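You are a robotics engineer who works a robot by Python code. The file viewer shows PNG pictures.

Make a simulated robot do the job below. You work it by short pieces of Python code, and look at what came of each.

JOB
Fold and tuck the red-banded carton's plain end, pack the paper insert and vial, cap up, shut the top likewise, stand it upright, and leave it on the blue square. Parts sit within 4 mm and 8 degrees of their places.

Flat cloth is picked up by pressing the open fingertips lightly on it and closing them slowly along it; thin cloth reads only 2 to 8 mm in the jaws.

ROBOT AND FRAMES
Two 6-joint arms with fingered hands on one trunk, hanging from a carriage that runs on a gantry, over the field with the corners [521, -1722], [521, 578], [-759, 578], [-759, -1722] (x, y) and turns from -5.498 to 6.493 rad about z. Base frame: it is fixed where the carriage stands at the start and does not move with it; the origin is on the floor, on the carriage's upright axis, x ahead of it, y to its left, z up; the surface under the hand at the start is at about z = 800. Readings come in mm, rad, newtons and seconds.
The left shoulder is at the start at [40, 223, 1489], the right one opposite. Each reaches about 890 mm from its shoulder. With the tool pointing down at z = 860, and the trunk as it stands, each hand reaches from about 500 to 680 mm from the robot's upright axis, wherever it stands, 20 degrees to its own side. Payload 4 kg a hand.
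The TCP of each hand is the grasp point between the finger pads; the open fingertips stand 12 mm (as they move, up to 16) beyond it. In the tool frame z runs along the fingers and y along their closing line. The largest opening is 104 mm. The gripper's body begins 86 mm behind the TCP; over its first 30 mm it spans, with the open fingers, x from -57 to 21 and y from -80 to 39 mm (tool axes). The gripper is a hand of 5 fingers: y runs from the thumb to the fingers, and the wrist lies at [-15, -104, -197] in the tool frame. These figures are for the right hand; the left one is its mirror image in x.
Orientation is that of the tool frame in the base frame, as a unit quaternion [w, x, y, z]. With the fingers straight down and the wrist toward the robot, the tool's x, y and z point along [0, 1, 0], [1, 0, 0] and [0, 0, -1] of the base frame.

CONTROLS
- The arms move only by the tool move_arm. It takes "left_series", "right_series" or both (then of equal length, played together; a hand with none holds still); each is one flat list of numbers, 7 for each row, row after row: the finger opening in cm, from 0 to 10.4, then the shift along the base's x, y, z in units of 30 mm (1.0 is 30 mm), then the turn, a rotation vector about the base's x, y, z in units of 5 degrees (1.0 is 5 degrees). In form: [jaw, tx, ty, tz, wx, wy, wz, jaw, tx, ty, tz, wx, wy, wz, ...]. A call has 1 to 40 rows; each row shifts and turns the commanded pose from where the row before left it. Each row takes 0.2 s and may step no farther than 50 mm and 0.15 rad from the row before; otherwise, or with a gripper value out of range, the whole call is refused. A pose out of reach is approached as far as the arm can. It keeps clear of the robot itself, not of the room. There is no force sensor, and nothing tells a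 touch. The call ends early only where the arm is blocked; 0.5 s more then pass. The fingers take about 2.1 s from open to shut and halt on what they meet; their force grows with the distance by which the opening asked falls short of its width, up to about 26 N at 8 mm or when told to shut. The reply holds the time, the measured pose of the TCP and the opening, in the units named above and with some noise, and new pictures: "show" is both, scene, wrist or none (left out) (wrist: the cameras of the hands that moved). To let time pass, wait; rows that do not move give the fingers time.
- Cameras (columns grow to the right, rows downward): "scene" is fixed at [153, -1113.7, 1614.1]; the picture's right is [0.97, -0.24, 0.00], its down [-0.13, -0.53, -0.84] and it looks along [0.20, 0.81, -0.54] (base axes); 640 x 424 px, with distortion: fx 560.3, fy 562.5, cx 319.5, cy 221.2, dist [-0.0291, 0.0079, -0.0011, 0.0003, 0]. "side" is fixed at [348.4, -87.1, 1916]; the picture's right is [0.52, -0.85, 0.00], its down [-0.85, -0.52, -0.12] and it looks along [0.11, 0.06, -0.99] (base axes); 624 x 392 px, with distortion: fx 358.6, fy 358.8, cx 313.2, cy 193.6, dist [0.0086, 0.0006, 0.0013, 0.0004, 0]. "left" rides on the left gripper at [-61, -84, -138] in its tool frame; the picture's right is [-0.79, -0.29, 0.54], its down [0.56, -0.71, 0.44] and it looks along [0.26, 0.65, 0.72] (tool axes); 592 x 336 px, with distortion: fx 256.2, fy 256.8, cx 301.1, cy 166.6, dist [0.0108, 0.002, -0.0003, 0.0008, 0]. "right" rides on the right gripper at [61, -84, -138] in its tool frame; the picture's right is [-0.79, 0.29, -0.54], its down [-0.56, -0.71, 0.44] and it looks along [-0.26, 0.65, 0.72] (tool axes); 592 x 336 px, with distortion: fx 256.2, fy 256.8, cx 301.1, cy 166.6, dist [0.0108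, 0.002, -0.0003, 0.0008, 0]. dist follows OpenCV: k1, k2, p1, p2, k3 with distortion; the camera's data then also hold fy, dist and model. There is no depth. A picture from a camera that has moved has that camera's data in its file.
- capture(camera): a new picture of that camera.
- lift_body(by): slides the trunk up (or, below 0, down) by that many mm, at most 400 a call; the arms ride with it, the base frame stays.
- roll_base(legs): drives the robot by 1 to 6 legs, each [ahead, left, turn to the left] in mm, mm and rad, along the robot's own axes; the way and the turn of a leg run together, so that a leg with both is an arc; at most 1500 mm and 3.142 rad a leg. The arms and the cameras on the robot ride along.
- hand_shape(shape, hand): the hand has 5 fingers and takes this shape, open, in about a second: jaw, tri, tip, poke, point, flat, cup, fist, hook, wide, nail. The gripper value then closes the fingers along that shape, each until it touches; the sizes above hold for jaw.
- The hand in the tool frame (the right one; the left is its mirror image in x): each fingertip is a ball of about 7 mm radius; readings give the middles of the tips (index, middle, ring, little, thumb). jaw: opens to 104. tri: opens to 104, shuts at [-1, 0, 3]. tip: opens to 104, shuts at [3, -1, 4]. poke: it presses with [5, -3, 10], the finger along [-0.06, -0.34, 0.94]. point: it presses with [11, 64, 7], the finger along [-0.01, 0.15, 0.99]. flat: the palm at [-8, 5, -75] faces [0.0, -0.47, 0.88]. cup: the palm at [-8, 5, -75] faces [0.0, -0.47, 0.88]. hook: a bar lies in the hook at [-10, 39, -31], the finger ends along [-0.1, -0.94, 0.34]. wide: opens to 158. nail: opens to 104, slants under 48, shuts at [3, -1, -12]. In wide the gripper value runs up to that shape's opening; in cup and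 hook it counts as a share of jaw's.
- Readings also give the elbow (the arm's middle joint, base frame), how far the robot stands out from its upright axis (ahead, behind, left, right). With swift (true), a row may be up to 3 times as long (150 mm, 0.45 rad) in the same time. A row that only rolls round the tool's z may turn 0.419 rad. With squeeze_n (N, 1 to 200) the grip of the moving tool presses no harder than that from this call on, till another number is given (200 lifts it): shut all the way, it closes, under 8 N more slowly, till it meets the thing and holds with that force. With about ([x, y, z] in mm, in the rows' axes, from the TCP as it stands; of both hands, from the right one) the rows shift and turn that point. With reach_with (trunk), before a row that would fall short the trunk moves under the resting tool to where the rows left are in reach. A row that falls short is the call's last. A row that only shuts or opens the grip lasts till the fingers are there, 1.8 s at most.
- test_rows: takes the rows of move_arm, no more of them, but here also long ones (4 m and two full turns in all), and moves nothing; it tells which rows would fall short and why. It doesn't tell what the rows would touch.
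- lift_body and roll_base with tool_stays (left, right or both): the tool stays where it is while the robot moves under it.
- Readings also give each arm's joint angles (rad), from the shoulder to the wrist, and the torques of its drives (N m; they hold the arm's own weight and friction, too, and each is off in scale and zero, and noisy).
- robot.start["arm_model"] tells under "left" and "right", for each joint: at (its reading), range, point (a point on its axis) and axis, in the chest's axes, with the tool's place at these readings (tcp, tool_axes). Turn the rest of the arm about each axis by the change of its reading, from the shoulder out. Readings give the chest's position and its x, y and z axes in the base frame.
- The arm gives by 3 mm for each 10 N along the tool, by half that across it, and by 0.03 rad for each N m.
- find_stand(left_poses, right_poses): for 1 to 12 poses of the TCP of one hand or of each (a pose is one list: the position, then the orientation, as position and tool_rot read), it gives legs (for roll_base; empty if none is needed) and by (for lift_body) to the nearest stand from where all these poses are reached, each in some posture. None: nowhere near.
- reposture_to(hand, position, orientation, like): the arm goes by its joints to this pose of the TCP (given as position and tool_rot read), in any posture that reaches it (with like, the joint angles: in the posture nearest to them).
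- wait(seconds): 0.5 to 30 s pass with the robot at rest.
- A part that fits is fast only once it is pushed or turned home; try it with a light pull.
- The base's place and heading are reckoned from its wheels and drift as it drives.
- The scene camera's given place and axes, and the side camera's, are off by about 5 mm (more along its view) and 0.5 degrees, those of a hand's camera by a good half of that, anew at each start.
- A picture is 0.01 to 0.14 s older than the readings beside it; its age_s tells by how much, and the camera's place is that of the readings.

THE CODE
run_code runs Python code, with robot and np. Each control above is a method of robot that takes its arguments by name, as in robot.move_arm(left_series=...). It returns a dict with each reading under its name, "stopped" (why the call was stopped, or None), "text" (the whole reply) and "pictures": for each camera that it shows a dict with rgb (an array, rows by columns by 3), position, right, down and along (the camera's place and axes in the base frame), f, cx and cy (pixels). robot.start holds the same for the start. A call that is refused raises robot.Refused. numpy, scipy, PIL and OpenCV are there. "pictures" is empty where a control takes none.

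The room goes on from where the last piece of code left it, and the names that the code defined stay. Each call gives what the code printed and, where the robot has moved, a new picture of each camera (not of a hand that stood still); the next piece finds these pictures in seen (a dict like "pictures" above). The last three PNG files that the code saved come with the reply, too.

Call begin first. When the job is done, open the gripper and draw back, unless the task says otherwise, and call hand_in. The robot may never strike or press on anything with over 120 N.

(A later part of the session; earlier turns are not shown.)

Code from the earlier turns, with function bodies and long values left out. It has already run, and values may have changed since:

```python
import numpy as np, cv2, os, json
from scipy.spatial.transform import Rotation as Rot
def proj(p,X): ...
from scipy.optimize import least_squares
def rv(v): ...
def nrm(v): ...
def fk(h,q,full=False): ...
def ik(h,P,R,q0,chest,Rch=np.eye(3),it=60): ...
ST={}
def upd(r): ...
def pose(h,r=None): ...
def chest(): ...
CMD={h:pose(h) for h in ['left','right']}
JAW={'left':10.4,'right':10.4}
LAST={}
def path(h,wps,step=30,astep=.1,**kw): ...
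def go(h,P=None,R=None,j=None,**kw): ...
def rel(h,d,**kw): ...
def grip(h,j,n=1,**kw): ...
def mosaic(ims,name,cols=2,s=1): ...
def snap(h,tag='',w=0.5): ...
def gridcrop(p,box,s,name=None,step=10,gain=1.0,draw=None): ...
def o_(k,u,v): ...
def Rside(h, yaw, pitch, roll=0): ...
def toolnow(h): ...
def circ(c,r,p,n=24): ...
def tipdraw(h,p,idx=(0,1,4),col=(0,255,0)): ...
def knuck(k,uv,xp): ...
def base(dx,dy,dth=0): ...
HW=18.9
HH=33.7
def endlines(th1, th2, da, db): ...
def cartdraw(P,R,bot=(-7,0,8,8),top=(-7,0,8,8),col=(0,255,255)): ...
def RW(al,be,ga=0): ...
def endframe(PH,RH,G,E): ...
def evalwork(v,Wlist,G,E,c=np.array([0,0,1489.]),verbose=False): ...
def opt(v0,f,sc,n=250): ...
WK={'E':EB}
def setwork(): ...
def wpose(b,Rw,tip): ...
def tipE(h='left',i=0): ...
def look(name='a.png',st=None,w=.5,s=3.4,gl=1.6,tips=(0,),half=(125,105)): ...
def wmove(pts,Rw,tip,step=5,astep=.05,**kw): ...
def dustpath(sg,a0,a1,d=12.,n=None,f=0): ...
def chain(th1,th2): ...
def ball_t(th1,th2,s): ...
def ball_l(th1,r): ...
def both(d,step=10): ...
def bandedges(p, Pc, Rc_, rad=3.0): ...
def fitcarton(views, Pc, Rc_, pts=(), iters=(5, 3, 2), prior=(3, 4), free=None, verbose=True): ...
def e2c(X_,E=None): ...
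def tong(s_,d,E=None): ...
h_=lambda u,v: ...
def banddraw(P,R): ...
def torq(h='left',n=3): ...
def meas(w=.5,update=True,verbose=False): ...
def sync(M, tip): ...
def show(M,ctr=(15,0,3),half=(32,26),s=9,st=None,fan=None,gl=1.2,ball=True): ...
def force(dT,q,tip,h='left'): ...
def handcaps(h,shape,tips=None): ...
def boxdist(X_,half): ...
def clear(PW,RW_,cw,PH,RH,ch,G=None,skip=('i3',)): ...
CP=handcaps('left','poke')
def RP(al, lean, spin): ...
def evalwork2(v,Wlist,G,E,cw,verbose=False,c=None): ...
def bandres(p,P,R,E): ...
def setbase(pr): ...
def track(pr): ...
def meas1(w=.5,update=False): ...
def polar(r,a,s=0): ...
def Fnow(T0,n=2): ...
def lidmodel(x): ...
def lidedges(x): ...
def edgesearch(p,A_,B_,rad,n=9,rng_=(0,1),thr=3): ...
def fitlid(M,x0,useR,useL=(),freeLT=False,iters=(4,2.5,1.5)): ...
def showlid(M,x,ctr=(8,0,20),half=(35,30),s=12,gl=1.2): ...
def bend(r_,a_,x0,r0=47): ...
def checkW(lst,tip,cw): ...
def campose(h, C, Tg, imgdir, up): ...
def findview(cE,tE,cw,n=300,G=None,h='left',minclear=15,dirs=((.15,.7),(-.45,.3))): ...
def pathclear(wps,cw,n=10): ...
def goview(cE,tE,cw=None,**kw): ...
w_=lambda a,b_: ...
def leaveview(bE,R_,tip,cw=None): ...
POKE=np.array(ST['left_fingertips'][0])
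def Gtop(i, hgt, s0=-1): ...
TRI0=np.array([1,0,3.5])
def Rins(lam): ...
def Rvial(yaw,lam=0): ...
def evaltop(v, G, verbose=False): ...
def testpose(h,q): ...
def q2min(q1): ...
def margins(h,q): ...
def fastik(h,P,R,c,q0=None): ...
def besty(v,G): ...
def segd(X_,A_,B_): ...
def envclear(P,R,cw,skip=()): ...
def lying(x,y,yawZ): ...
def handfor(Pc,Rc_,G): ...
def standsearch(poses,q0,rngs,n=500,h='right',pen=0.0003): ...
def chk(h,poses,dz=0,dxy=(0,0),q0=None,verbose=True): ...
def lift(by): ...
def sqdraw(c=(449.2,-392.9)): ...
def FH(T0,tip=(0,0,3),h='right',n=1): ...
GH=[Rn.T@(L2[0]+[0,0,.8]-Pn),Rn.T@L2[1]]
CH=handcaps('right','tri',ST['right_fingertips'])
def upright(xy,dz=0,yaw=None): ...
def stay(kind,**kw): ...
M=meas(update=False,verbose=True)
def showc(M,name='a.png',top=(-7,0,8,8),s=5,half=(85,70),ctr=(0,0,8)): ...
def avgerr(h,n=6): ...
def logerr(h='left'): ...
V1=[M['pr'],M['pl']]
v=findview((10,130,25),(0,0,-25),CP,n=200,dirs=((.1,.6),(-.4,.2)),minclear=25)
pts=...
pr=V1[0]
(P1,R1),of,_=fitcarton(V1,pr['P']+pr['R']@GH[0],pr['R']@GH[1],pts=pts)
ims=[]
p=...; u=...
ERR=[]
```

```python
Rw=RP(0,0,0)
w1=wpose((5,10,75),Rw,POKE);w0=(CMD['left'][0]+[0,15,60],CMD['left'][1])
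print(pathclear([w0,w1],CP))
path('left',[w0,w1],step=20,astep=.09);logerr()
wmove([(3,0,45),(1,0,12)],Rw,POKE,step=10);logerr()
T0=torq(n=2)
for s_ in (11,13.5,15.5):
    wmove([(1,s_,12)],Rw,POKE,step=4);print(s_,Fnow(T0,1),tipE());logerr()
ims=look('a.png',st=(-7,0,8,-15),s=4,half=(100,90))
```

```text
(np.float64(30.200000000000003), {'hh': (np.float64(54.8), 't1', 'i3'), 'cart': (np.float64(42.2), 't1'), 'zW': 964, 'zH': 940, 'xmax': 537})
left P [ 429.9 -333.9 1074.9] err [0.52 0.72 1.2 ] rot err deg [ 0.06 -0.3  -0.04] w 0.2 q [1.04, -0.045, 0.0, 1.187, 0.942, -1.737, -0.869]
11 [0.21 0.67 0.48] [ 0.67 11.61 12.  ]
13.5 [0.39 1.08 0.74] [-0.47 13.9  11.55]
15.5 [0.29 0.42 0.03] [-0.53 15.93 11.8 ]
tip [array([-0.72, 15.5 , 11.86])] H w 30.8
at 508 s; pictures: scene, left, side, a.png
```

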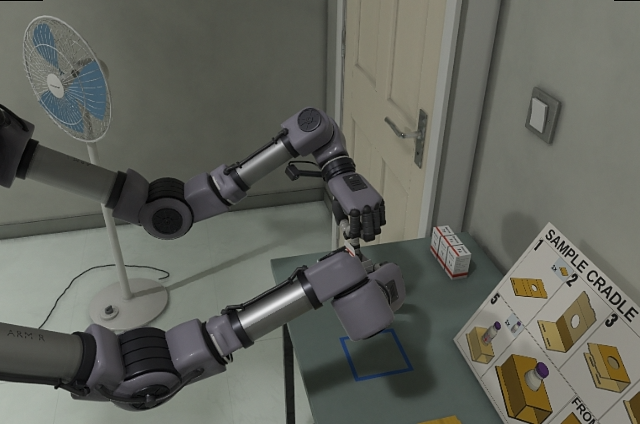

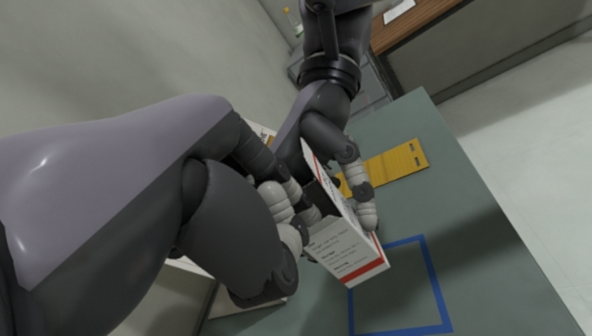

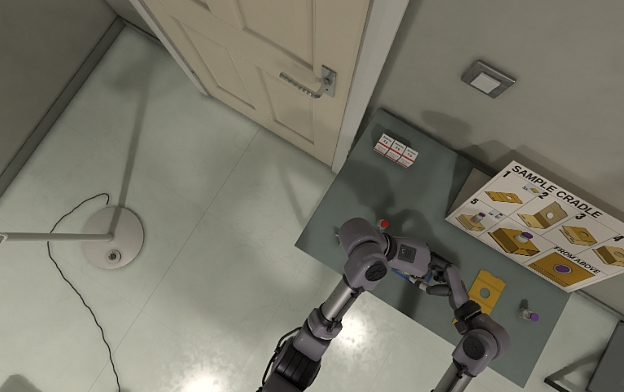

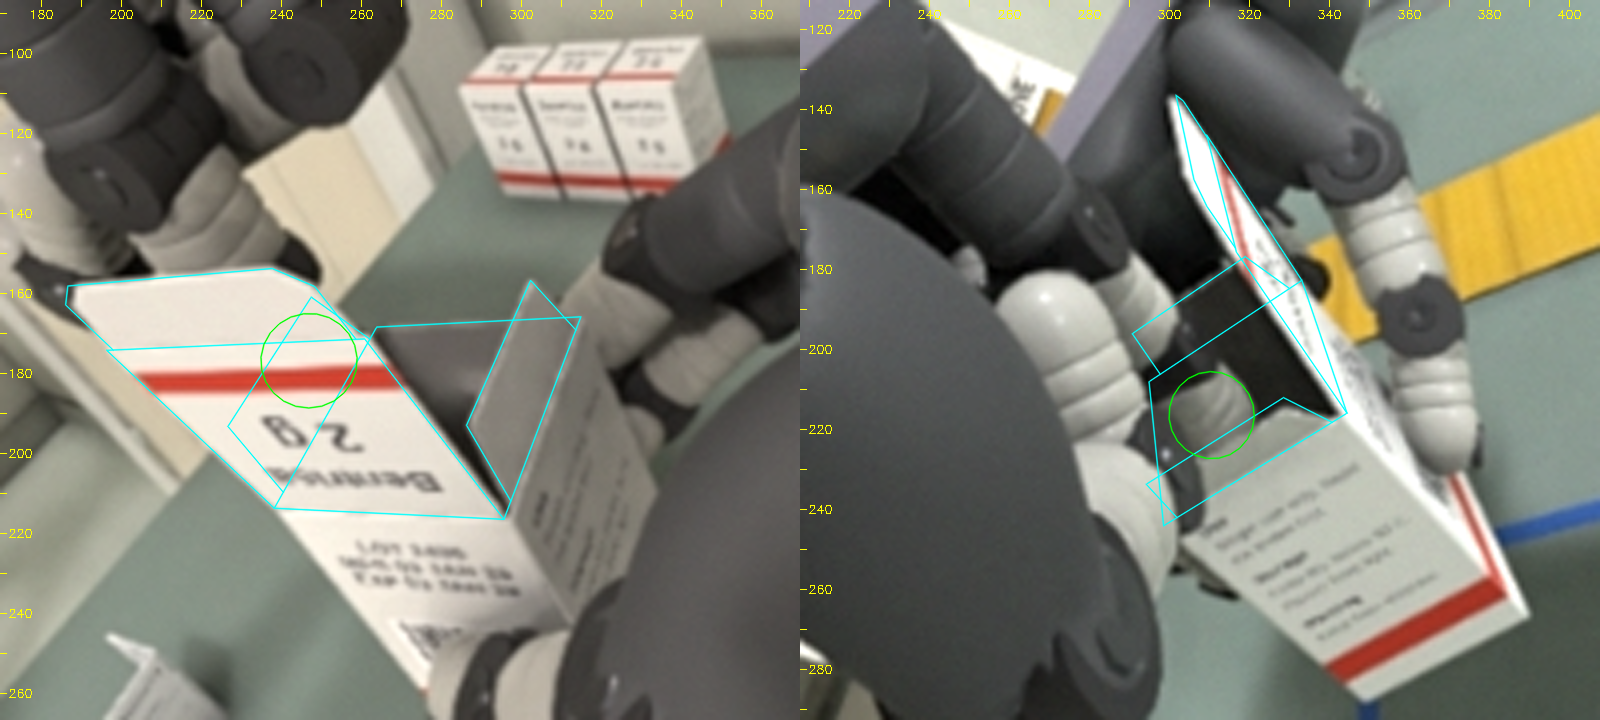

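```python
wmove([(1,-8,12)],Rw,POKE,step=8);T0=torq(n=1)
for s_ in (-12.5,-15):
    wmove([(1,s_,12)],Rw,POKE,step=4);print(s_,Fnow(T0,1),tipE());logerr()
wmove([(1,-5,14),(-5,0,29),(-12,0,30)],Rw,POKE,step=8);T0=torq(n=1)
for f_ in (-18,-22,-26):
    wmove([(f_,0,30)],Rw,POKE,step=4);print(f_,Fnow(T0,1),tipE());logerr()
wmove([(-10,0,34),(0,0,45)],Rw,POKE,step=10);logerr()
ims=look('a.png',st=(-26,0,-18,-20),s=4,half=(100,90))
print(np.mean(ERR,0))
```

```text
-12.5 [-0.26  0.3   0.47] [ -0.35 -11.5   12.21]
-15 [ 0.22 -0.36 -0.36] [  0.03 -14.4   11.9 ]
-18 [ 0.21  0.01 -0.19] [-18.92   0.55  30.63]
-22 [ 0.28 -0.51 -0.59] [-23.26   0.48  30.28]
-26 [ 0.18 -0.38 -0.91] [-27.32   0.62  29.66]
tip [array([-1.21,  0.46, 45.2 ])] H w 30.8
[-0.68  0.76  0.38  0.04 -0.27  0.06 -0.01  0.37  0.15]
at 519 s; pictures: scene, left, side, a.png
```

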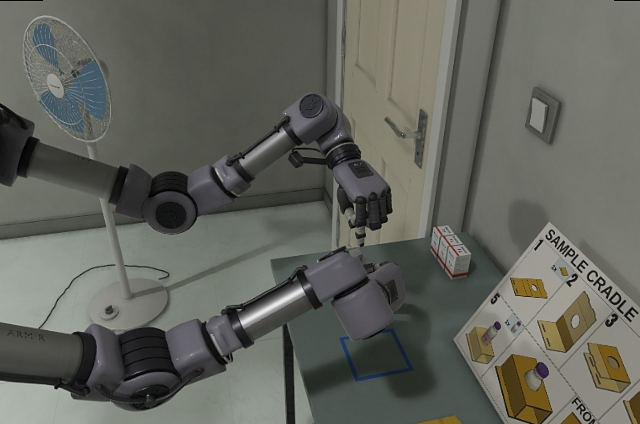

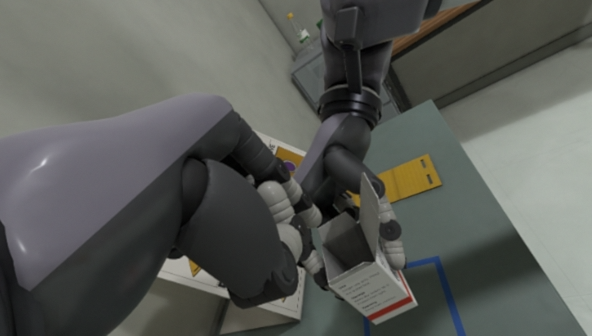

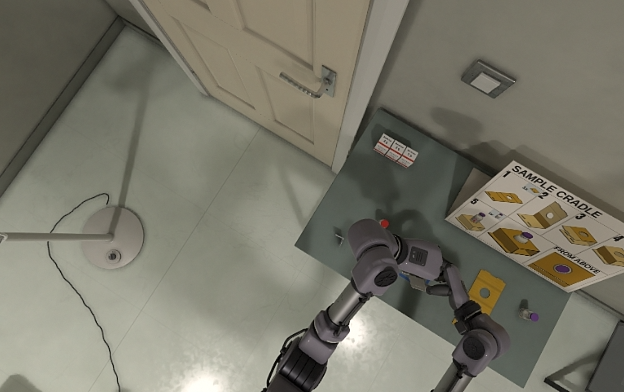

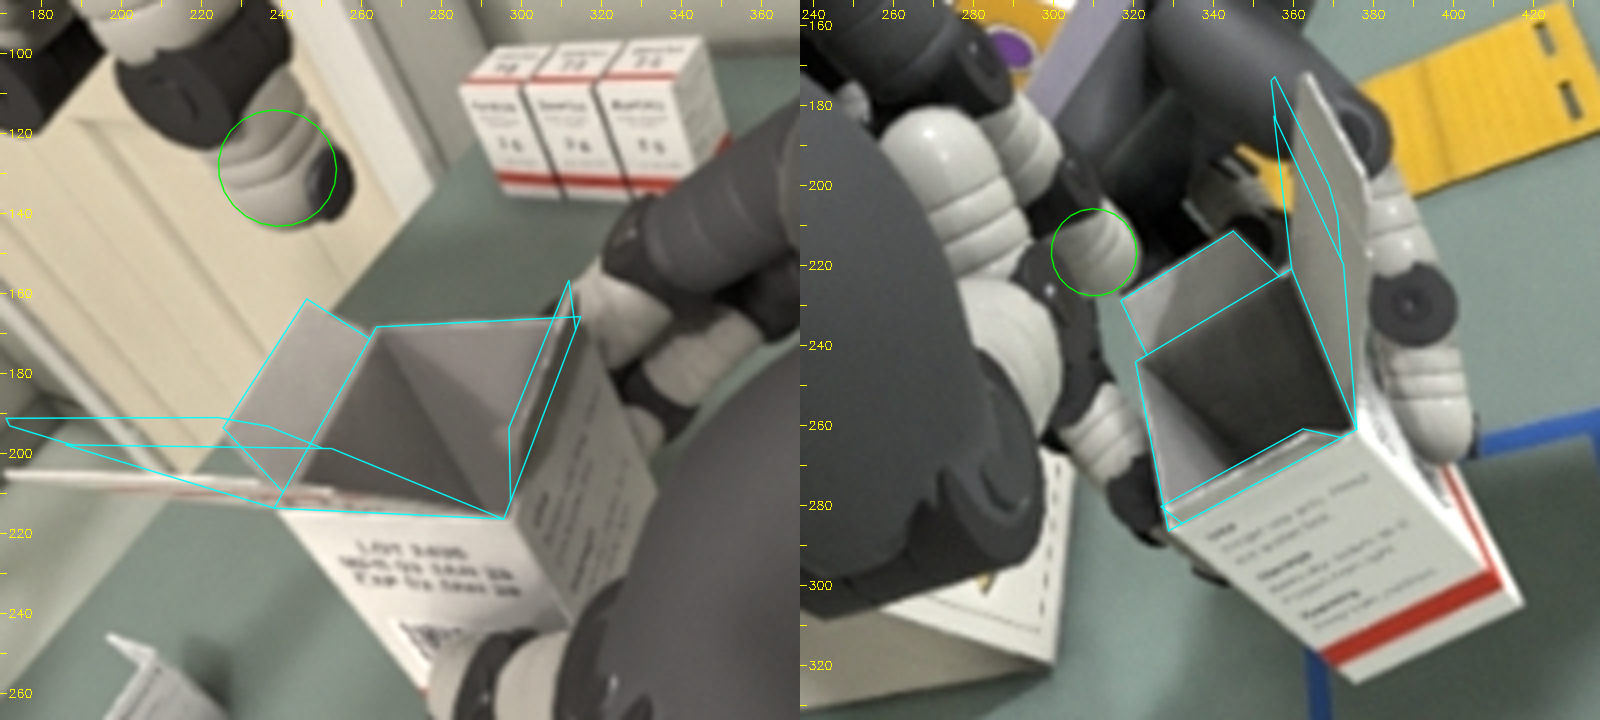

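```python
CMD['left']=(CMD['left'][0]+[-0.3,0.5,0.2],CMD['left'][1]);ERR=[]
print([ (j['range']) for j in robot.start['arm_model']['left']['joints']] if 'joints' in robot.start['arm_model']['left'] else robot.start['arm_model']['left'])
Rz=lambda a: rv([0,0,np.radians(a)])
def reach(h,P,R,dz=0,dxy=(0,0),q0=None):
    c,Rch=chest();c=c+[dxy[0],dxy[1],dz]
    q,e,m=ik(h,np.array(P,float),R,np.array(ST[h+'_joint angles'] if q0 is None else q0,float),c,Rch,it=60)
    return (margins(h,q) if e<1e-3 else -e),q
for dz in (0,-60,-130):
    print('dz',dz)
    for lam in (15,25,35,45):
        m,q=reach('left',(395.3,-145.6,845),Rz(5.3)@Rins(lam),dz)
        out=[]
        for tf,ts in [(0,0),(10,10),(15,15),(20,20)]:
            Pc_,Rc0=upright((420,-330),130+dz);Rc0=Rc0@rv(np.radians([ts,tf,0]))
            mw,qw=reach('left',Pc_+Rc0@[17,-4,HH+10],Rc0@Rins(lam),dz);mh,qh=reach('right',*handfor(Pc_,Rc0,GH),dz)
            out.append((round(mw,2),round(mh,2)))
        print(lam,'pick %.2f'%m,q.round(2),[tuple(map(float,o)) for o in out])
```

```text
{'at': [0.38938, 0.4002, 0.0, 1.50238, 0.40806, -1.25123, -0.0281], 'range': [[-1.15192, 2.96706], [-0.40143, 2.56563], [0.0, 0.0], [0.03491, 2.51327], [-2.86234, 2.86234], [-2.00713, 2.00713], [-3.00197, 3.00197]], 'point': [[40.0, 152.4, 0.0], [40.0, 223.0, 0.0], [76.1, 263.2, -87.9], [188.3, 357.1, -281.7], [290.6, 371.5, -276.5], [488.0, 439.6, -210.3], [521.2, 439.6, -254.2]], 'axis': [[0.0, -1.0, 0.0], [0.9251, 0.0, 0.3797], [0.0, 0.0, 0.0], [0.1479, -0.921, -0.3604], [-0.9469, -0.0267, -0.3205], [0.0225, -0.9996, 0.0168], [-0.602, -0.0001, 0.7985]], 'slides': [False, False, False, False, False, False, False], 'tcp': [592.5, 424.6, -407.5], 'tool_axes': [[-0.0001, 1.0, 0.0001], [1.0, 0.0001, 0.0002], [0.0002, 0.0001, -1.0]]}
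dz 0
15 pick 0.73 [ 0.48  0.07  0.    1.47  0.24 -1.28  0.18] [(-0.01, 0.03), (-0.05, 0.26), (0.04, 0.36), (0.07, 0.44)]
25 pick 0.78 [ 0.46  0.16  0.    1.47  0.47 -1.23  0.22] [(-0.15, 0.03), (0.02, 0.26), (0.12, 0.36), (0.16, 0.44)]
35 pick 0.84 [ 0.44  0.23  0.    1.44  0.7  -1.17  0.24] [(-0.03, 0.03), (0.11, 0.26), (0.17, 0.36), (0.25, 0.44)]
45 pick 0.89 [ 0.43  0.3   0.    1.38  0.94 -1.09  0.23] [(0.09, 0.03), (0.19, 0.26), (0.24, 0.36), (0.3, 0.44)]
dz -60
15 pick 0.57 [ 0.53  0.08  0.    1.58  0.23 -1.44  0.21] [(-0.01, 0.03), (-0.05, 0.26), (0.04, 0.36), (0.07, 0.44)]
25 pick 0.63 [ 0.51  0.17  0.    1.58  0.46 -1.38  0.29] [(-0.15, 0.03), (0.02, 0.26), (0.12, 0.36), (0.16, 0.44)]
35 pick 0.71 [ 0.48  0.25  0.    1.57  0.69 -1.3   0.35] [(-0.03, 0.03), (0.11, 0.26), (0.17, 0.36), (0.25, 0.44)]
45 pick 0.81 [ 0.46  0.32  0.    1.53  0.91 -1.2   0.36] [(0.09, 0.03), (0.19, 0.26), (0.24, 0.36), (0.3, 0.44)]
dz -130
15 pick 0.40 [ 0.63  0.09  0.    1.66  0.24 -1.61  0.25] [(-0.01, 0.03), (-0.05, 0.26), (0.04, 0.36), (0.07, 0.44)]
25 pick 0.46 [ 0.6   0.19  0.    1.67  0.47 -1.55  0.36] [(-0.15, 0.03), (0.02, 0.26), (0.12, 0.36), (0.16, 0.44)]
35 pick 0.56 [ 0.56  0.28  0.    1.67  0.69 -1.45  0.45] [(-0.03, 0.03), (0.11, 0.26), (0.17, 0.36), (0.25, 0.44)]
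45 pick 0.68 [ 0.52  0.36  0.    1.64  0.9  -1.33  0.5 ] [(0.09, 0.03), (0.19, 0.26), (0.24, 0.36), (0.3, 0.44)]
at 519 s; pictures: none, as the robot has not moved
```

```python
INS=dict(c=np.array([396.5,-158.5,800.]),a=95.3,b=186.7,L=25.3,H=47.8)
def insdraw(P,R,col=(0,255,255),op=91.4,L=25.3,H=47.8):
    # insert frame: origin corner foot, y along wing A, z up; wing B toward -x
    A_=np.array([0,L,0]);B_=Rz(op)@A_;Z=np.array([0,0,H]);O=np.zeros(3)
    return [(np.array(l)@R.T+P,col) for l in [[A_,O,B_,B_+Z,Z,A_+Z,A_],[O,Z]]]
PI,RI=INS['c'],Rz(5.3)
LAM=30
Rpk=RI@Rins(LAM)
Bpk=PI+RI@[0,14,47.8-7.5]
Ppk=Bpk-Rpk@TRI0
w0=(CMD['left'][0]+[0,20,40],CMD['left'][1]);w1=(Ppk+[-10,30,150],Rpk)
print(pathclear([w0,w1],CP))
path('left',[w0,w1],step=25,astep=.1);logerr()
upd(robot.hand_shape(shape='tri',hand='left'));JAW['left']=10.4
grip('left',3.0,2)
print(ST['left_fingertips'])
VI=[]
go('left',Ppk+[0,10,60],step=20);logerr();VI.append(snap('left'))
go('left',Ppk+[0,4,28],step=15);logerr();VI.append(snap('left'))
ims=[]
for p in VI:
    u=proj(p,PI+[0,0,30])[0].astype(int)
    ims.append(gridcrop(p,(u[0]-60,u[1]-60,u[0]+60,u[1]+60),7,gain=1.4,draw=insdraw(PI,RI)))
mosaic(ims,'a.png')
```

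```text
(np.float64(24.9), {'hh': (np.float64(49.9), 'i3', 'i1'), 'cart': (np.float64(36.9), 'i3'), 'zW': 1034, 'zH': 940, 'xmax': 488})
left P [ 386.2 -112.   994.9] err [1.07 1.68 1.07] rot err deg [0.04 0.01 0.07] w 0.2 q [0.578, 0.34, 0.0, 1.71, 0.686, -1.524, 0.442]
left P [ 386.  -112.4  994.8] err [0.87 1.28 0.97] rot err deg [0.04 0.01 0.07] w 28.6 q [0.579, 0.339, 0.0, 1.71, 0.684, -1.524, 0.44]
[[-6.8, 21.4, 3.6], [10.3, 21.4, 4.8], [26.6, -6.8, -54.7], [41.9, -10.4, -61.9], [0.1, -22.9, 3.1]]
left P [ 394.1 -134.   903.2] err [-1.03 -0.32 -0.63] rot err deg [0.04 0.01 0.07] w 29.3 q [0.494, 0.241, 0.0, 1.566, 0.602, -1.332, 0.318]
left P [ 395.7 -140.   872.4] err [ 0.57 -0.32  0.57] rot err deg [0.04 0.01 0.07] w 29.3 q [0.464, 0.216, 0.0, 1.513, 0.588, -1.262, 0.276]
at 530 s; pictures: scene, left, side, a.png
```

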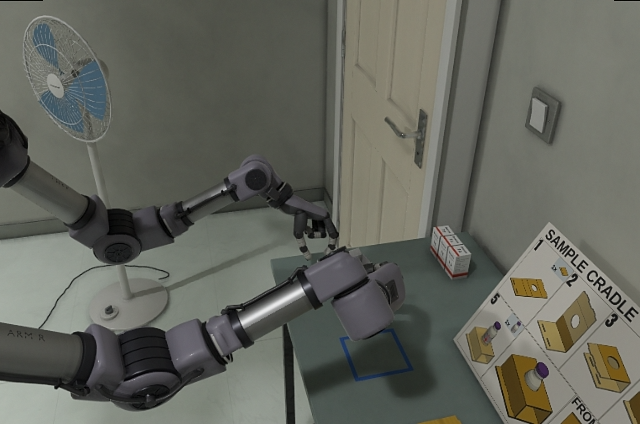

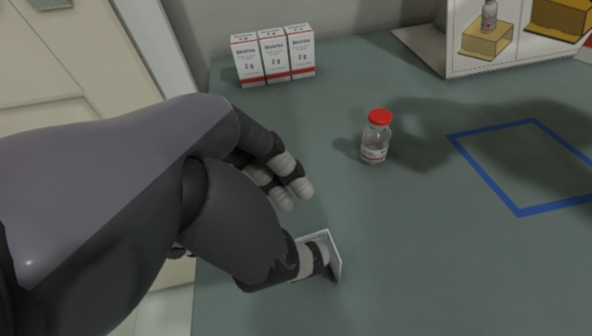

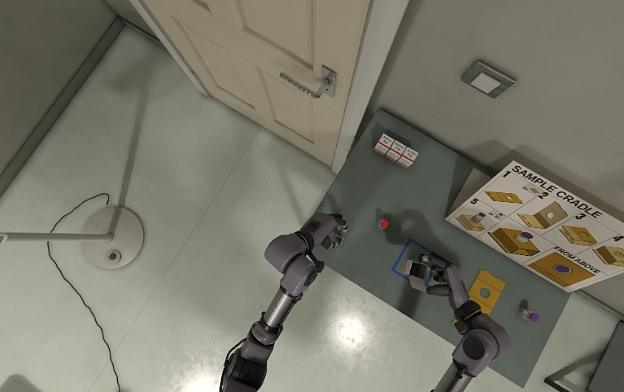

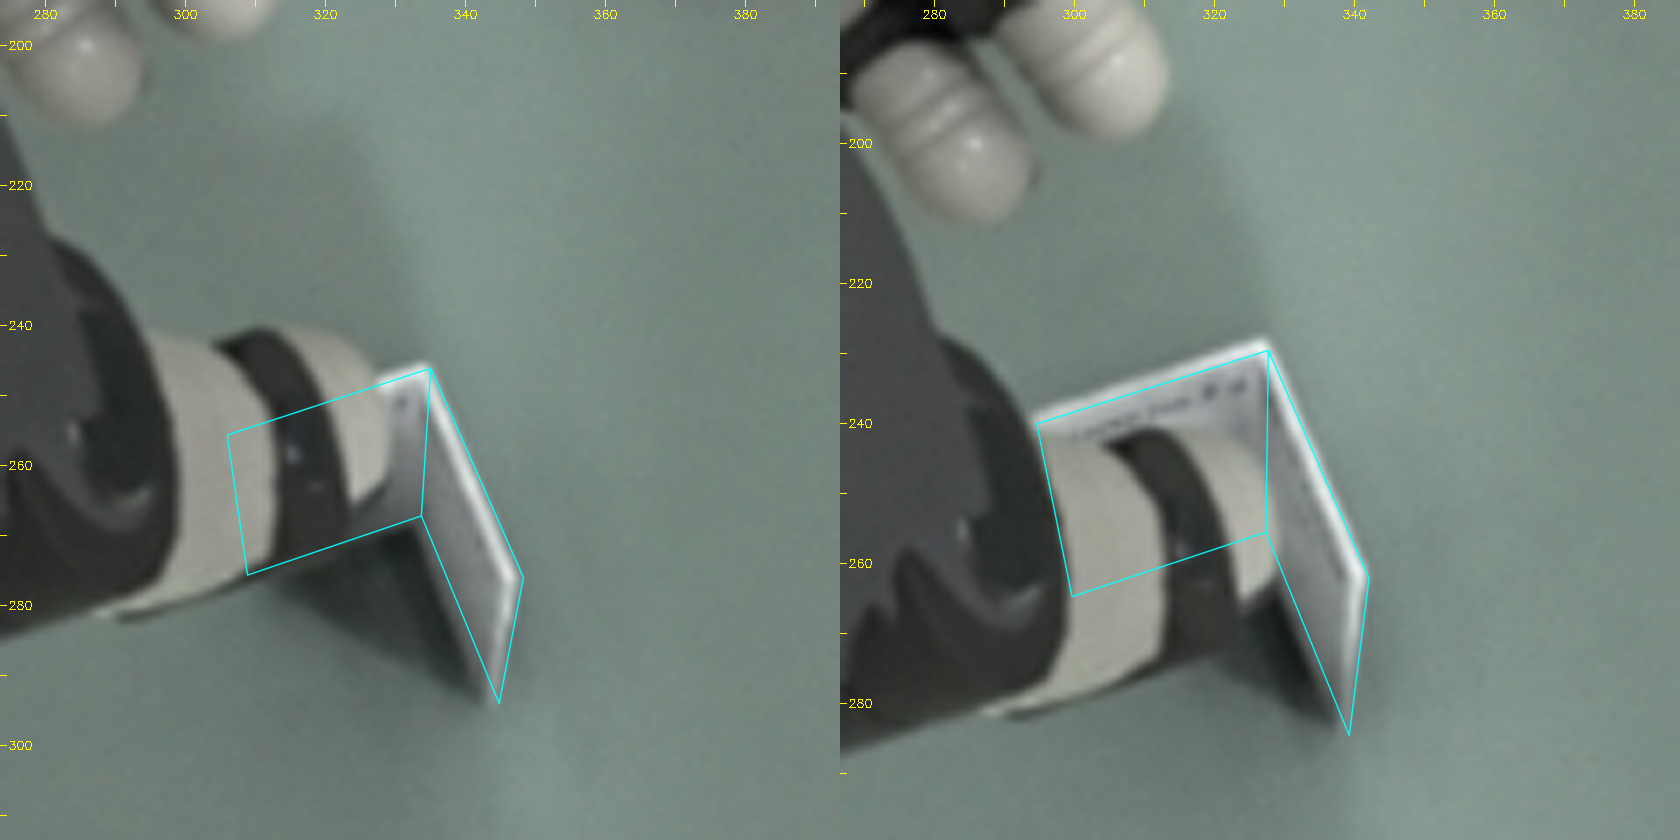

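```python
PI=np.array([397.1,-157.7,800.]);TRI0=np.array([1,-0.6,3.7])
Bpk=PI+RI@[0,13.8,47.8-7.3];Ppk=Bpk-Rpk@TRI0
grip('left',1.6,2)
path('left',[(Ppk+[0,3,14],None),(Ppk,None)],step=6);logerr()
p=snap('left');print(p['tips'],[RI.T@(p['P']+p['R']@t-PI) for t in p['tips'][[0,1,4]]])
u=proj(p,PI+[0,0,30])[0].astype(int)
gridcrop(p,(u[0]-60,u[1]-60,u[0]+60,u[1]+60),7,'a.png',gain=1.4,draw=insdraw(PI,RI)+tipdraw('left',p))
```

```text
left P [ 395.7 -140.1  872.7] err [ 0.57 -0.42  0.87] rot err deg [0.04 0.01 0.07] w 16.8 q [0.466, 0.216, 0.0, 1.513, 0.588, -1.262, 0.278]
left P [ 397.1 -143.7  845.2] err [ 0.77 -0.78  1.  ] rot err deg [0.04 0.01 0.07] w 16.8 q [0.454, 0.201, 0.0, 1.447, 0.586, -1.196, 0.234]
[[ -6.6  14.9   3.8]
 [ 10.6  15.6   2.6]
 [ 25.5  -7.3 -54.8]
 [ 41.4 -10.2 -62.3]
 [  0.3 -16.2   2.8]] [array([15.41,  6.81, 44.48]), array([16.09, 22.32, 36.93]), array([-15.7 ,  13.27,  41.89])]
at 533 s; pictures: scene, left, side, a.png
```

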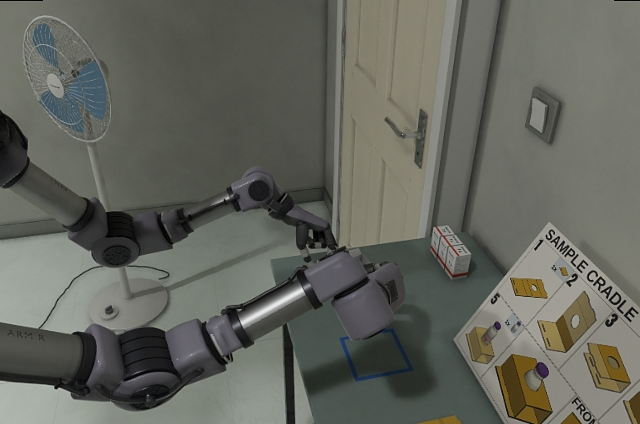

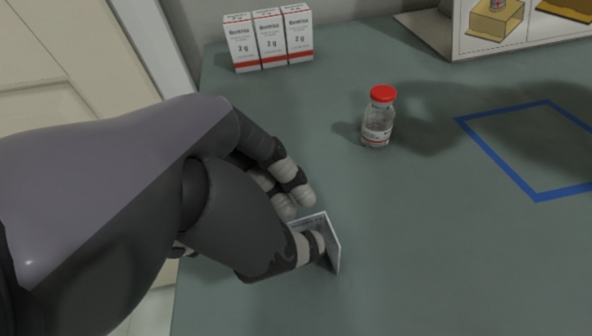

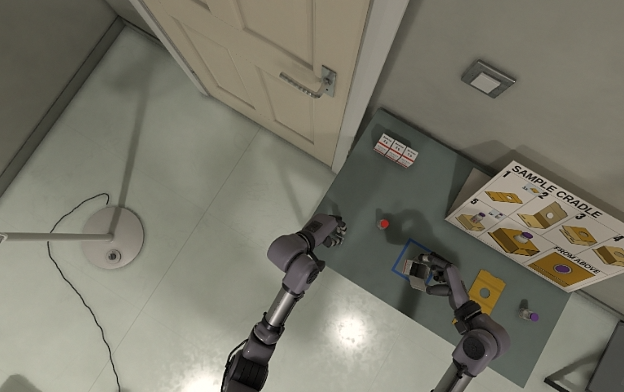

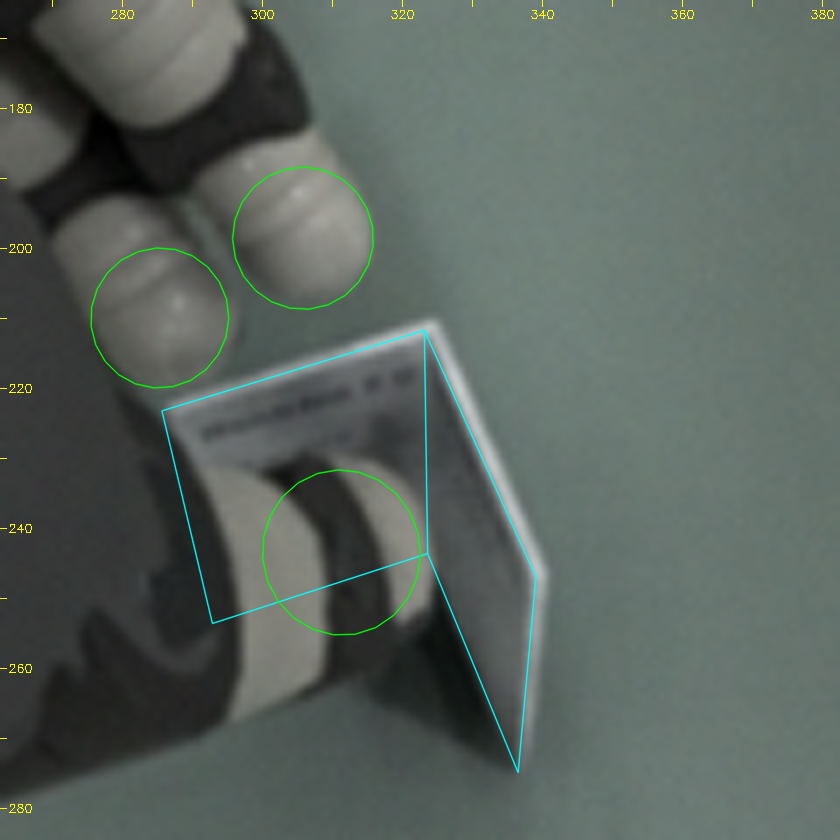

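```python
rel('left',[0,-1.3,-1.0])
grip('left',0,3,squeeze_n=5)
p1=snap('left');print(p1['tips'],ST['left_gripper_width'],ST['right_gripper_width'])
rel('left',[0,0,10],step=4);rel('left',[0,0,40],step=10);logerr()
p2=snap('left');print(p2['tips'],ST['left_gripper_width'])
GI=[p1['R'].T@(PI+[0,-.5,0]-p1['P']),p1['R'].T@RI]
ims=[]
for p in (p1,p2):
    ims.append(gridcrop(p,(255,175,365,285),7,gain=1.4,draw=insdraw(p['P']+p['R']@GI[0],p['R']@GI[1])))
mosaic(ims,'a.png')
```

```text
left P [ 396.3 -144.8  843.1] err [-0.03 -0.58 -0.1 ] rot err deg [0.04 0.01 0.07] w 16.8 q [0.454, 0.195, 0.0, 1.445, 0.581, -1.194, 0.234]
left P [ 396.3 -144.7  843.1] err [-0.03 -0.48 -0.1 ] rot err deg [0.04 0.01 0.07] w 0.0 q [0.454, 0.195, 0.0, 1.445, 0.581, -1.194, 0.234]
[[ -5.7   6.9   3.9]
 [ 10.2   7.1   3.7]
 [ 26.5  -6.  -63.6]
 [ 41.4  -8.7 -68.6]
 [  0.2  -4.6   2.7]] 0.0 31.0
left P [ 396.3 -142.4  853.5] err [-0.03  1.82  0.3 ] rot err deg [0.04 0.01 0.07] w 0.0 q [0.457, 0.197, 0.0, 1.47, 0.578, -1.216, 0.25]
left P [ 395.  -145.2  894.9] err [-1.33 -0.98  1.7 ] rot err deg [0.04 0.01 0.07] w 0.0 q [0.485, 0.209, 0.0, 1.552, 0.572, -1.312, 0.305]
[[ -5.7   6.9   3.9]
 [ 10.2   7.1   3.7]
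 [ 26.9  -5.2 -65.4]
 [ 43.5  -7.9 -69. ]
 [  0.2  -4.6   2.7]] 0.0
at 538 s; pictures: scene, left, side, a.png
```

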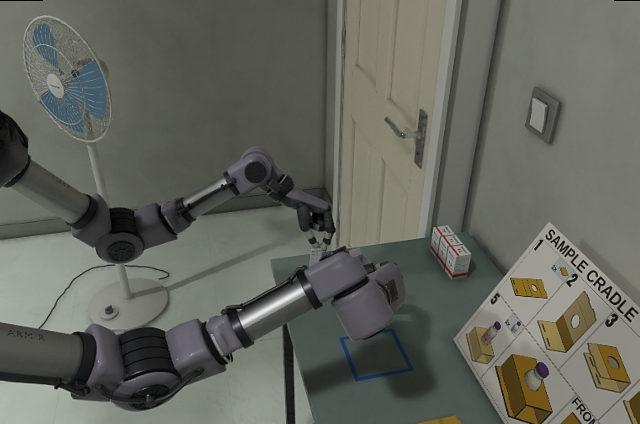

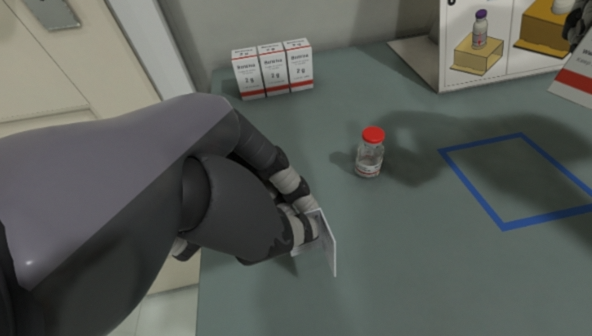

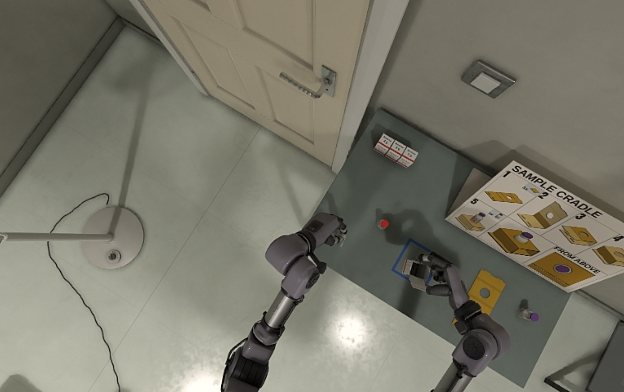

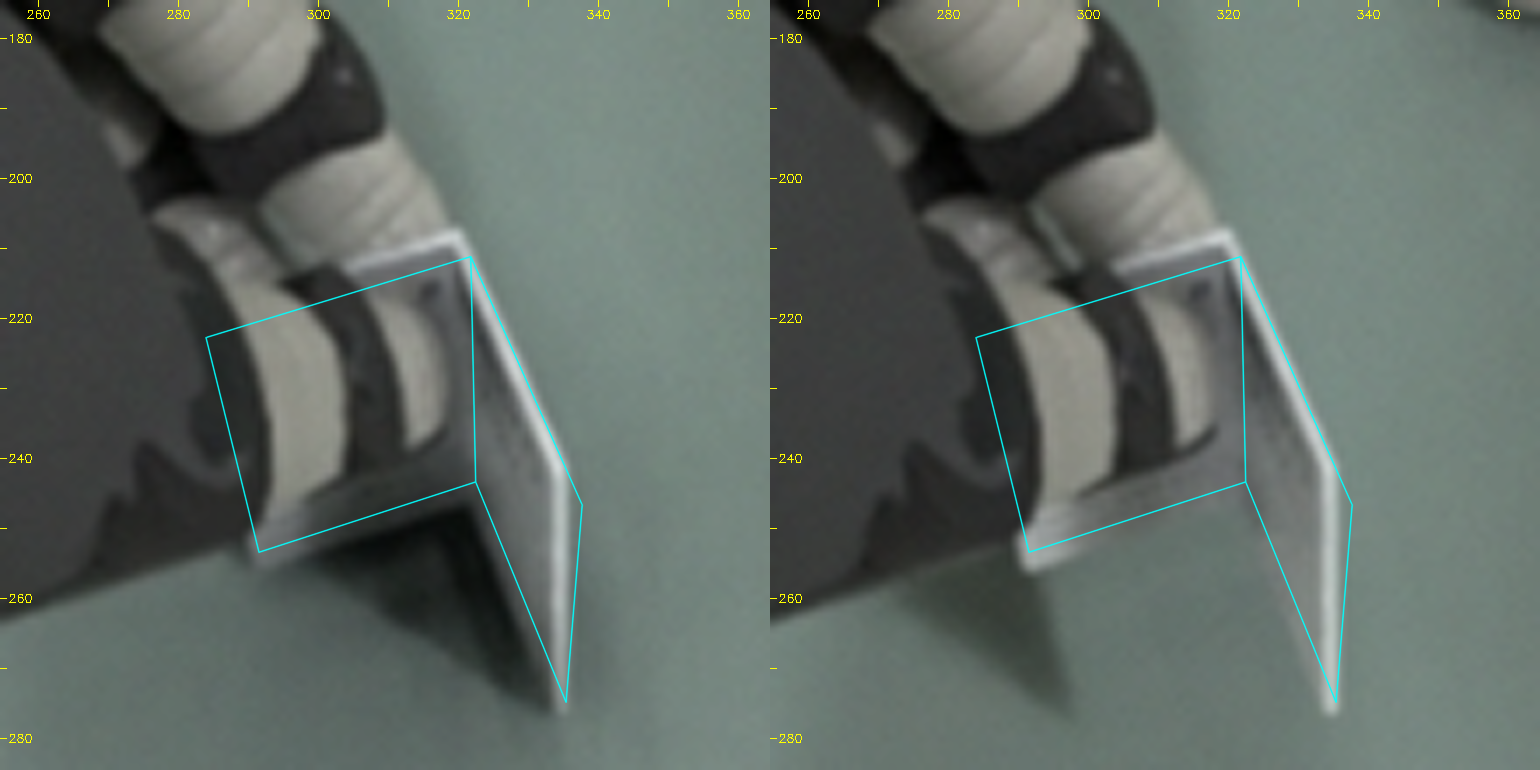

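```python
Li,Hi=25.3,47.8
IA=np.array([0,Li,0]);IB=Rz(91.4)@IA;IZ=np.array([0,0,Hi]);IO=np.zeros(3)
def fitins(obs,P,R,lines=(),prior=(2,6)):
    def res(x):
        P_=P+R@x[:3];R_=R@rv(np.radians(x[3:6]));o=[x[:3]/prior[0]*.4,x[3:]/prior[1]*.4]
        for p,X_,uv in obs:o.append(proj(p,P_+R_@X_)[0]-uv)
        for p,A_,B_,uv in lines:
            a_,b_=proj(p,np.array([P_+R_@A_,P_+R_@B_]));d=nrm(b_-a_);e=np.array(uv)-a_;o.append([d[0]*e[1]-d[1]*e[0]])
        return np.concatenate(o)
    s_=least_squares(res,np.zeros(6));x=s_.x;print('ins fit',x,'res',res(x)[6:])
    return P+R@x[:3],R@rv(np.radians(x[3:6]))
OI=[(IZ,(320,208.4)),(IB+IZ,(334.5,242.5)),(IB,(334.7,276)),(IA,(291.5,255.5))]
LI=[(IZ,IA+IZ,(304.3,213))]
P_,R_=fitins([(p2,*o) for o in OI],p2['P']+p2['R']@GI[0],p2['R']@GI[1],[(p2,*l) for l in LI])
GI=[p2['R'].T@(P_-p2['P']),p2['R'].T@R_];print(GI,R_)
print([GI[1].T@(t-GI[0]) for t in p2['tips'][[0,1,4]]])
CWT=handcaps('left','tri',p2['tips'])
for xy,tf,ts in [((420,-330),15,15),((420,-315),15,15),((410,-310),15,15),((410,-300),15,18)]:
    Pc_,Rc0=upright(xy,130);Rc0=Rc0@rv(np.radians([ts,tf,0]))
    PH_,RH_=handfor(Pc_,Rc0,GH);print(xy,'H',reach('right',PH_,RH_))
    for e in (20,-28):
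        PW_,RW_=handfor(Pc_+Rc0@[16,-16,HH+e],Rc0,GI)
        print('  W',reach('left',PW_,RW_),clear(PW_,RW_,CWT,PH_,RH_,CH,GH,skip=()))
```

```text
ins fit [-1.47  0.49 -0.18 -0.11  4.55 -0.98] res [-0.25  0.34  0.12 -0.35  0.27  0.29 -0.21 -0.53  0.2 ]
[array([10.38, -2.13, 43.92]), array([[ 0.02,  0.87, -0.5 ],
       [ 1.  ,  0.02,  0.08],
       [ 0.08, -0.5 , -0.86]])] [[ 0.99 -0.08  0.08]
 [ 0.08  1.    0.01]
 [-0.08 -0.    1.  ]]
[array([ 5.49,  6.12, 43.29]), array([ 6.06, 20.01, 35.58]), array([-5.92, 11.62, 40.48])]
(420, -330) H (np.float64(0.35542970855073613), array([ 0.82, -0.22,  0.  ,  1.  ,  0.89, -1.28,  0.43]))
  W (np.float64(0.11137778248526775), array([ 1.06, -0.36,  0.  ,  1.04, -0.24, -1.6 ,  0.58])) {'hh': (np.float64(47.6), 'i3', 'i1'), 'cart': (np.float64(48.5), 'm3'), 'zW': 1036, 'zH': 921, 'xmax': 517}
  W (np.float64(0.019149245493927436), array([ 0.93, -0.36,  0.  ,  1.14, -0.26, -1.57,  0.54])) {'hh': (np.float64(15.1), 'i3', 'i1'), 'cart': (np.float64(1.0), 'm3'), 'zW': 991, 'zH': 921, 'xmax': 502}
(420, -315) H (np.float64(0.28536931383068376), array([ 0.83, -0.24,  0.  ,  0.97,  0.87, -1.25,  0.42]))
  W (np.float64(0.18866480823376558), array([ 1.05, -0.33,  0.  ,  1.07, -0.22, -1.61,  0.56])) {'hh': (np.float64(47.6), 'i3', 'i1'), 'cart': (np.float64(48.5), 'm3'), 'zW': 1036, 'zH': 921, 'xmax': 517}
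  W (np.float64(0.09686272632429122), array([ 0.93, -0.33,  0.  ,  1.16, -0.23, -1.58,  0.53])) {'hh': (np.float64(15.1), 'i3', 'i1'), 'cart': (np.float64(1.0), 'm3'), 'zW': 991, 'zH': 921, 'xmax': 502}
(410, -310) H (np.float64(0.19161636377025354), array([ 0.79, -0.26,  0.  ,  1.04,  0.84, -1.27,  0.45]))
  W (np.float64(0.15698857966571578), array([ 1.02, -0.33,  0.  ,  1.14, -0.22, -1.65,  0.54])) {'hh': (np.float64(47.6), 'i3', 'i1'), 'cart': (np.float64(48.5), 'm3'), 'zW': 1036, 'zH': 921, 'xmax': 507}
  W (np.float64(0.06710481841526772), array([ 0.9 , -0.33,  0.  ,  1.23, -0.24, -1.61,  0.51])) {'hh': (np.float64(15.1), 'i3', 'i1'), 'cart': (np.float64(1.0), 'm3'), 'zW': 991, 'zH': 921, 'xmax': 492}
(410, -300) H (np.float64(0.17774673282539055), array([ 0.79, -0.27,  0.  ,  1.01,  0.88, -1.24,  0.44]))
  W (np.float64(0.1640158446451918), array([ 1.03, -0.34,  0.  ,  1.1 , -0.26, -1.65,  0.52])) {'hh': (np.float64(47.6), 'i3', 'i1'), 'cart': (np.float64(48.5), 'm3'), 'zW': 1035, 'zH': 918, 'xmax': 508}
  W (np.float64(0.0824642977696523), array([ 0.91, -0.33,  0.  ,  1.2 , -0.27, -1.62,  0.49])) {'hh': (np.float64(15.1), 'i3', 'i1'), 'cart': (np.float64(1.0), 'm3'), 'zW': 991, 'zH': 918, 'xmax': 493}
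at 538 s; pictures: none, as the robot has not moved
```

```python
print([GH[1].T@(np.array(t)-GH[0]) for t in np.array(ST['right_fingertips'])[[0,1,4]]])
Pc_,Rc0=upright((420,-312),130);Rc0=Rc0@rv(np.radians([15,15,0]))
go('right',*handfor(Pc_,Rc0,GH),step=12,astep=.06)
upd(robot.wait(seconds=.5));setwork();print(WK)
def inspose(b,dr=(0,0,0)): return handfor(WK['P']+WK['R']@(np.array(b,float)+WK['off']),WK['R']@rv(np.radians(dr)),GI)
w2=inspose((14,-13,22));w1=(w2[0]+[-10,90,25],w2[1]);w0=(np.array([400,-150,1040.]),CMD['left'][1])
print(pathclear([w0,w1,w2],CWT))
path('left',[w0,w1,w2],step=18,astep=.07);logerr()
def lookins(name='a.png',s=5,half=(80,80),top=(-32,0,-18,-24),ctr=(5,-5,15)):
    pl=snap('left');pr=snap('right',w=0);ims=[]
    Pi,Ri=pl['P']+pl['R']@GI[0],pl['R']@GI[1];Pc,Rcc=pr['P']+pr['R']@GH[0],pr['R']@GH[1]
    for p,g in [(pr,1.2),(pl,1.4)]:
        u=np.clip(proj(p,Pc+Rcc@(np.array(ctr)+[0,0,HH]))[0],half,[592-half[0],336-half[1]]).astype(int)
        ims.append(gridcrop(p,(u[0]-half[0],u[1]-half[1],u[0]+half[0],u[1]+half[1]),s,gain=g,draw=cartdraw(Pc,Rcc,bot=None,top=top)+insdraw(Pi,Ri,(255,0,255))))
    mosaic(ims,name);LAST['pl'],LAST['pr']=pl,pr
    print('insert foot in E',Rcc.T@(Pi-Pc)-[0,0,HH],np.degrees(Rot.from_matrix(Rcc.T@Ri).as_rotvec()))
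lookins(ctr=(5,-5,30),half=(90,90),s=4.5)
```

```text
[array([23.12,  2.88,  4.82]), array([25.15, -6.55, -9.04]), array([-24.15,  -1.78,  -0.86])]
right P [ 422.1 -314.   965.2] err [-0.35  1.26  1.69] rot err deg [ 0.54  0.33 -0.16] w 31.4 q [0.833, -0.246, 0.0, 0.96, 0.874, -1.246, 0.428]
{'E': (array([ 0. ,  0. , 33.7]), array([[1., 0., 0.],
       [0., 1., 0.],
       [0., 0., 1.]])), 'P': array([ 430.5 , -318.02,  996.22]), 'R': array([[ 0.93, -0.2 ,  0.31],
       [ 0.27,  0.94, -0.19],
       [-0.26,  0.26,  0.93]]), 'off': array([0., 0., 0.])}
(8, {'hh': (np.float64(157.6), 'i1', 'i3'), 'cart': (np.float64(132.5), 'i3'), 'zW': 878, 'zH': 921, 'xmax': 487})
left P [ 462.9 -327.9 1054.9] err [ 0.3  -0.47  1.25] rot err deg [ 0.13 -0.02 -0.19] w 0.0 q [1.056, -0.326, 0.0, 1.072, -0.215, -1.627, 0.546]
insert foot in E [ 13.71 -12.52  23.03] [-0.01 -0.14 -0.02]
at 546 s; pictures: scene, right, left, side, a.png
```

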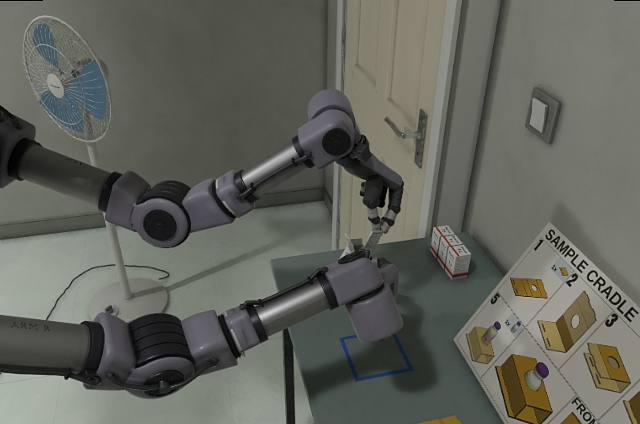

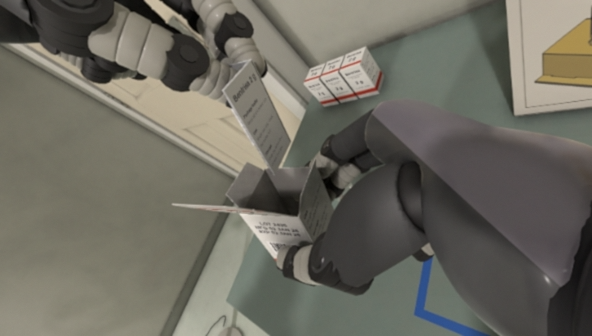

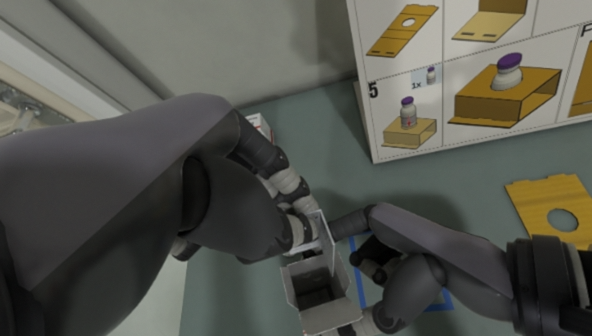

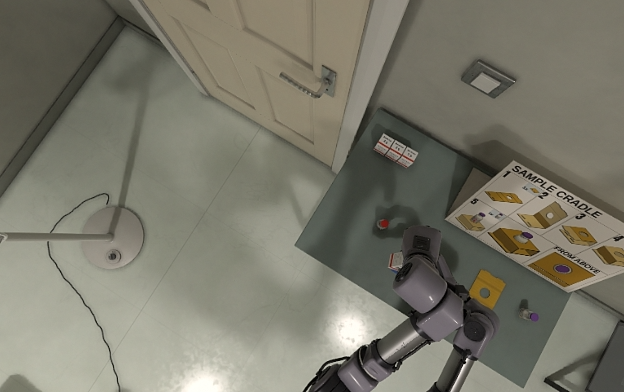

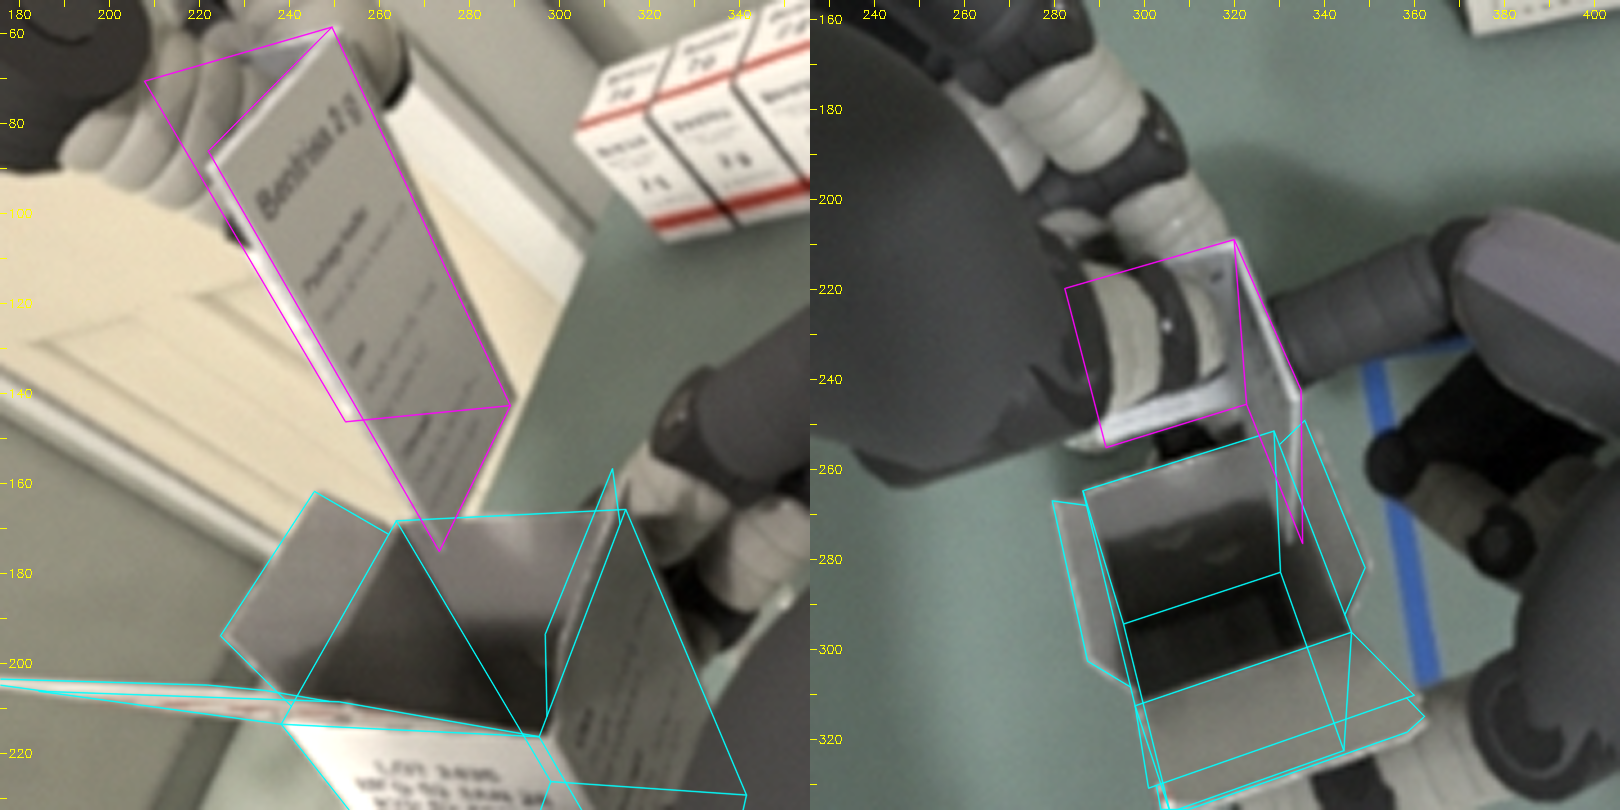

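```python
pl,pr=LAST['pl'],LAST['pr']
a=gridcrop(pr,(205,50,305,185),7,gain=1.2);b=gridcrop(pl,(270,195,370,330),7,gain=1.6)
mosaic([a,b],'a.png')
```

```text
at 546 s; pictures: a.png
```

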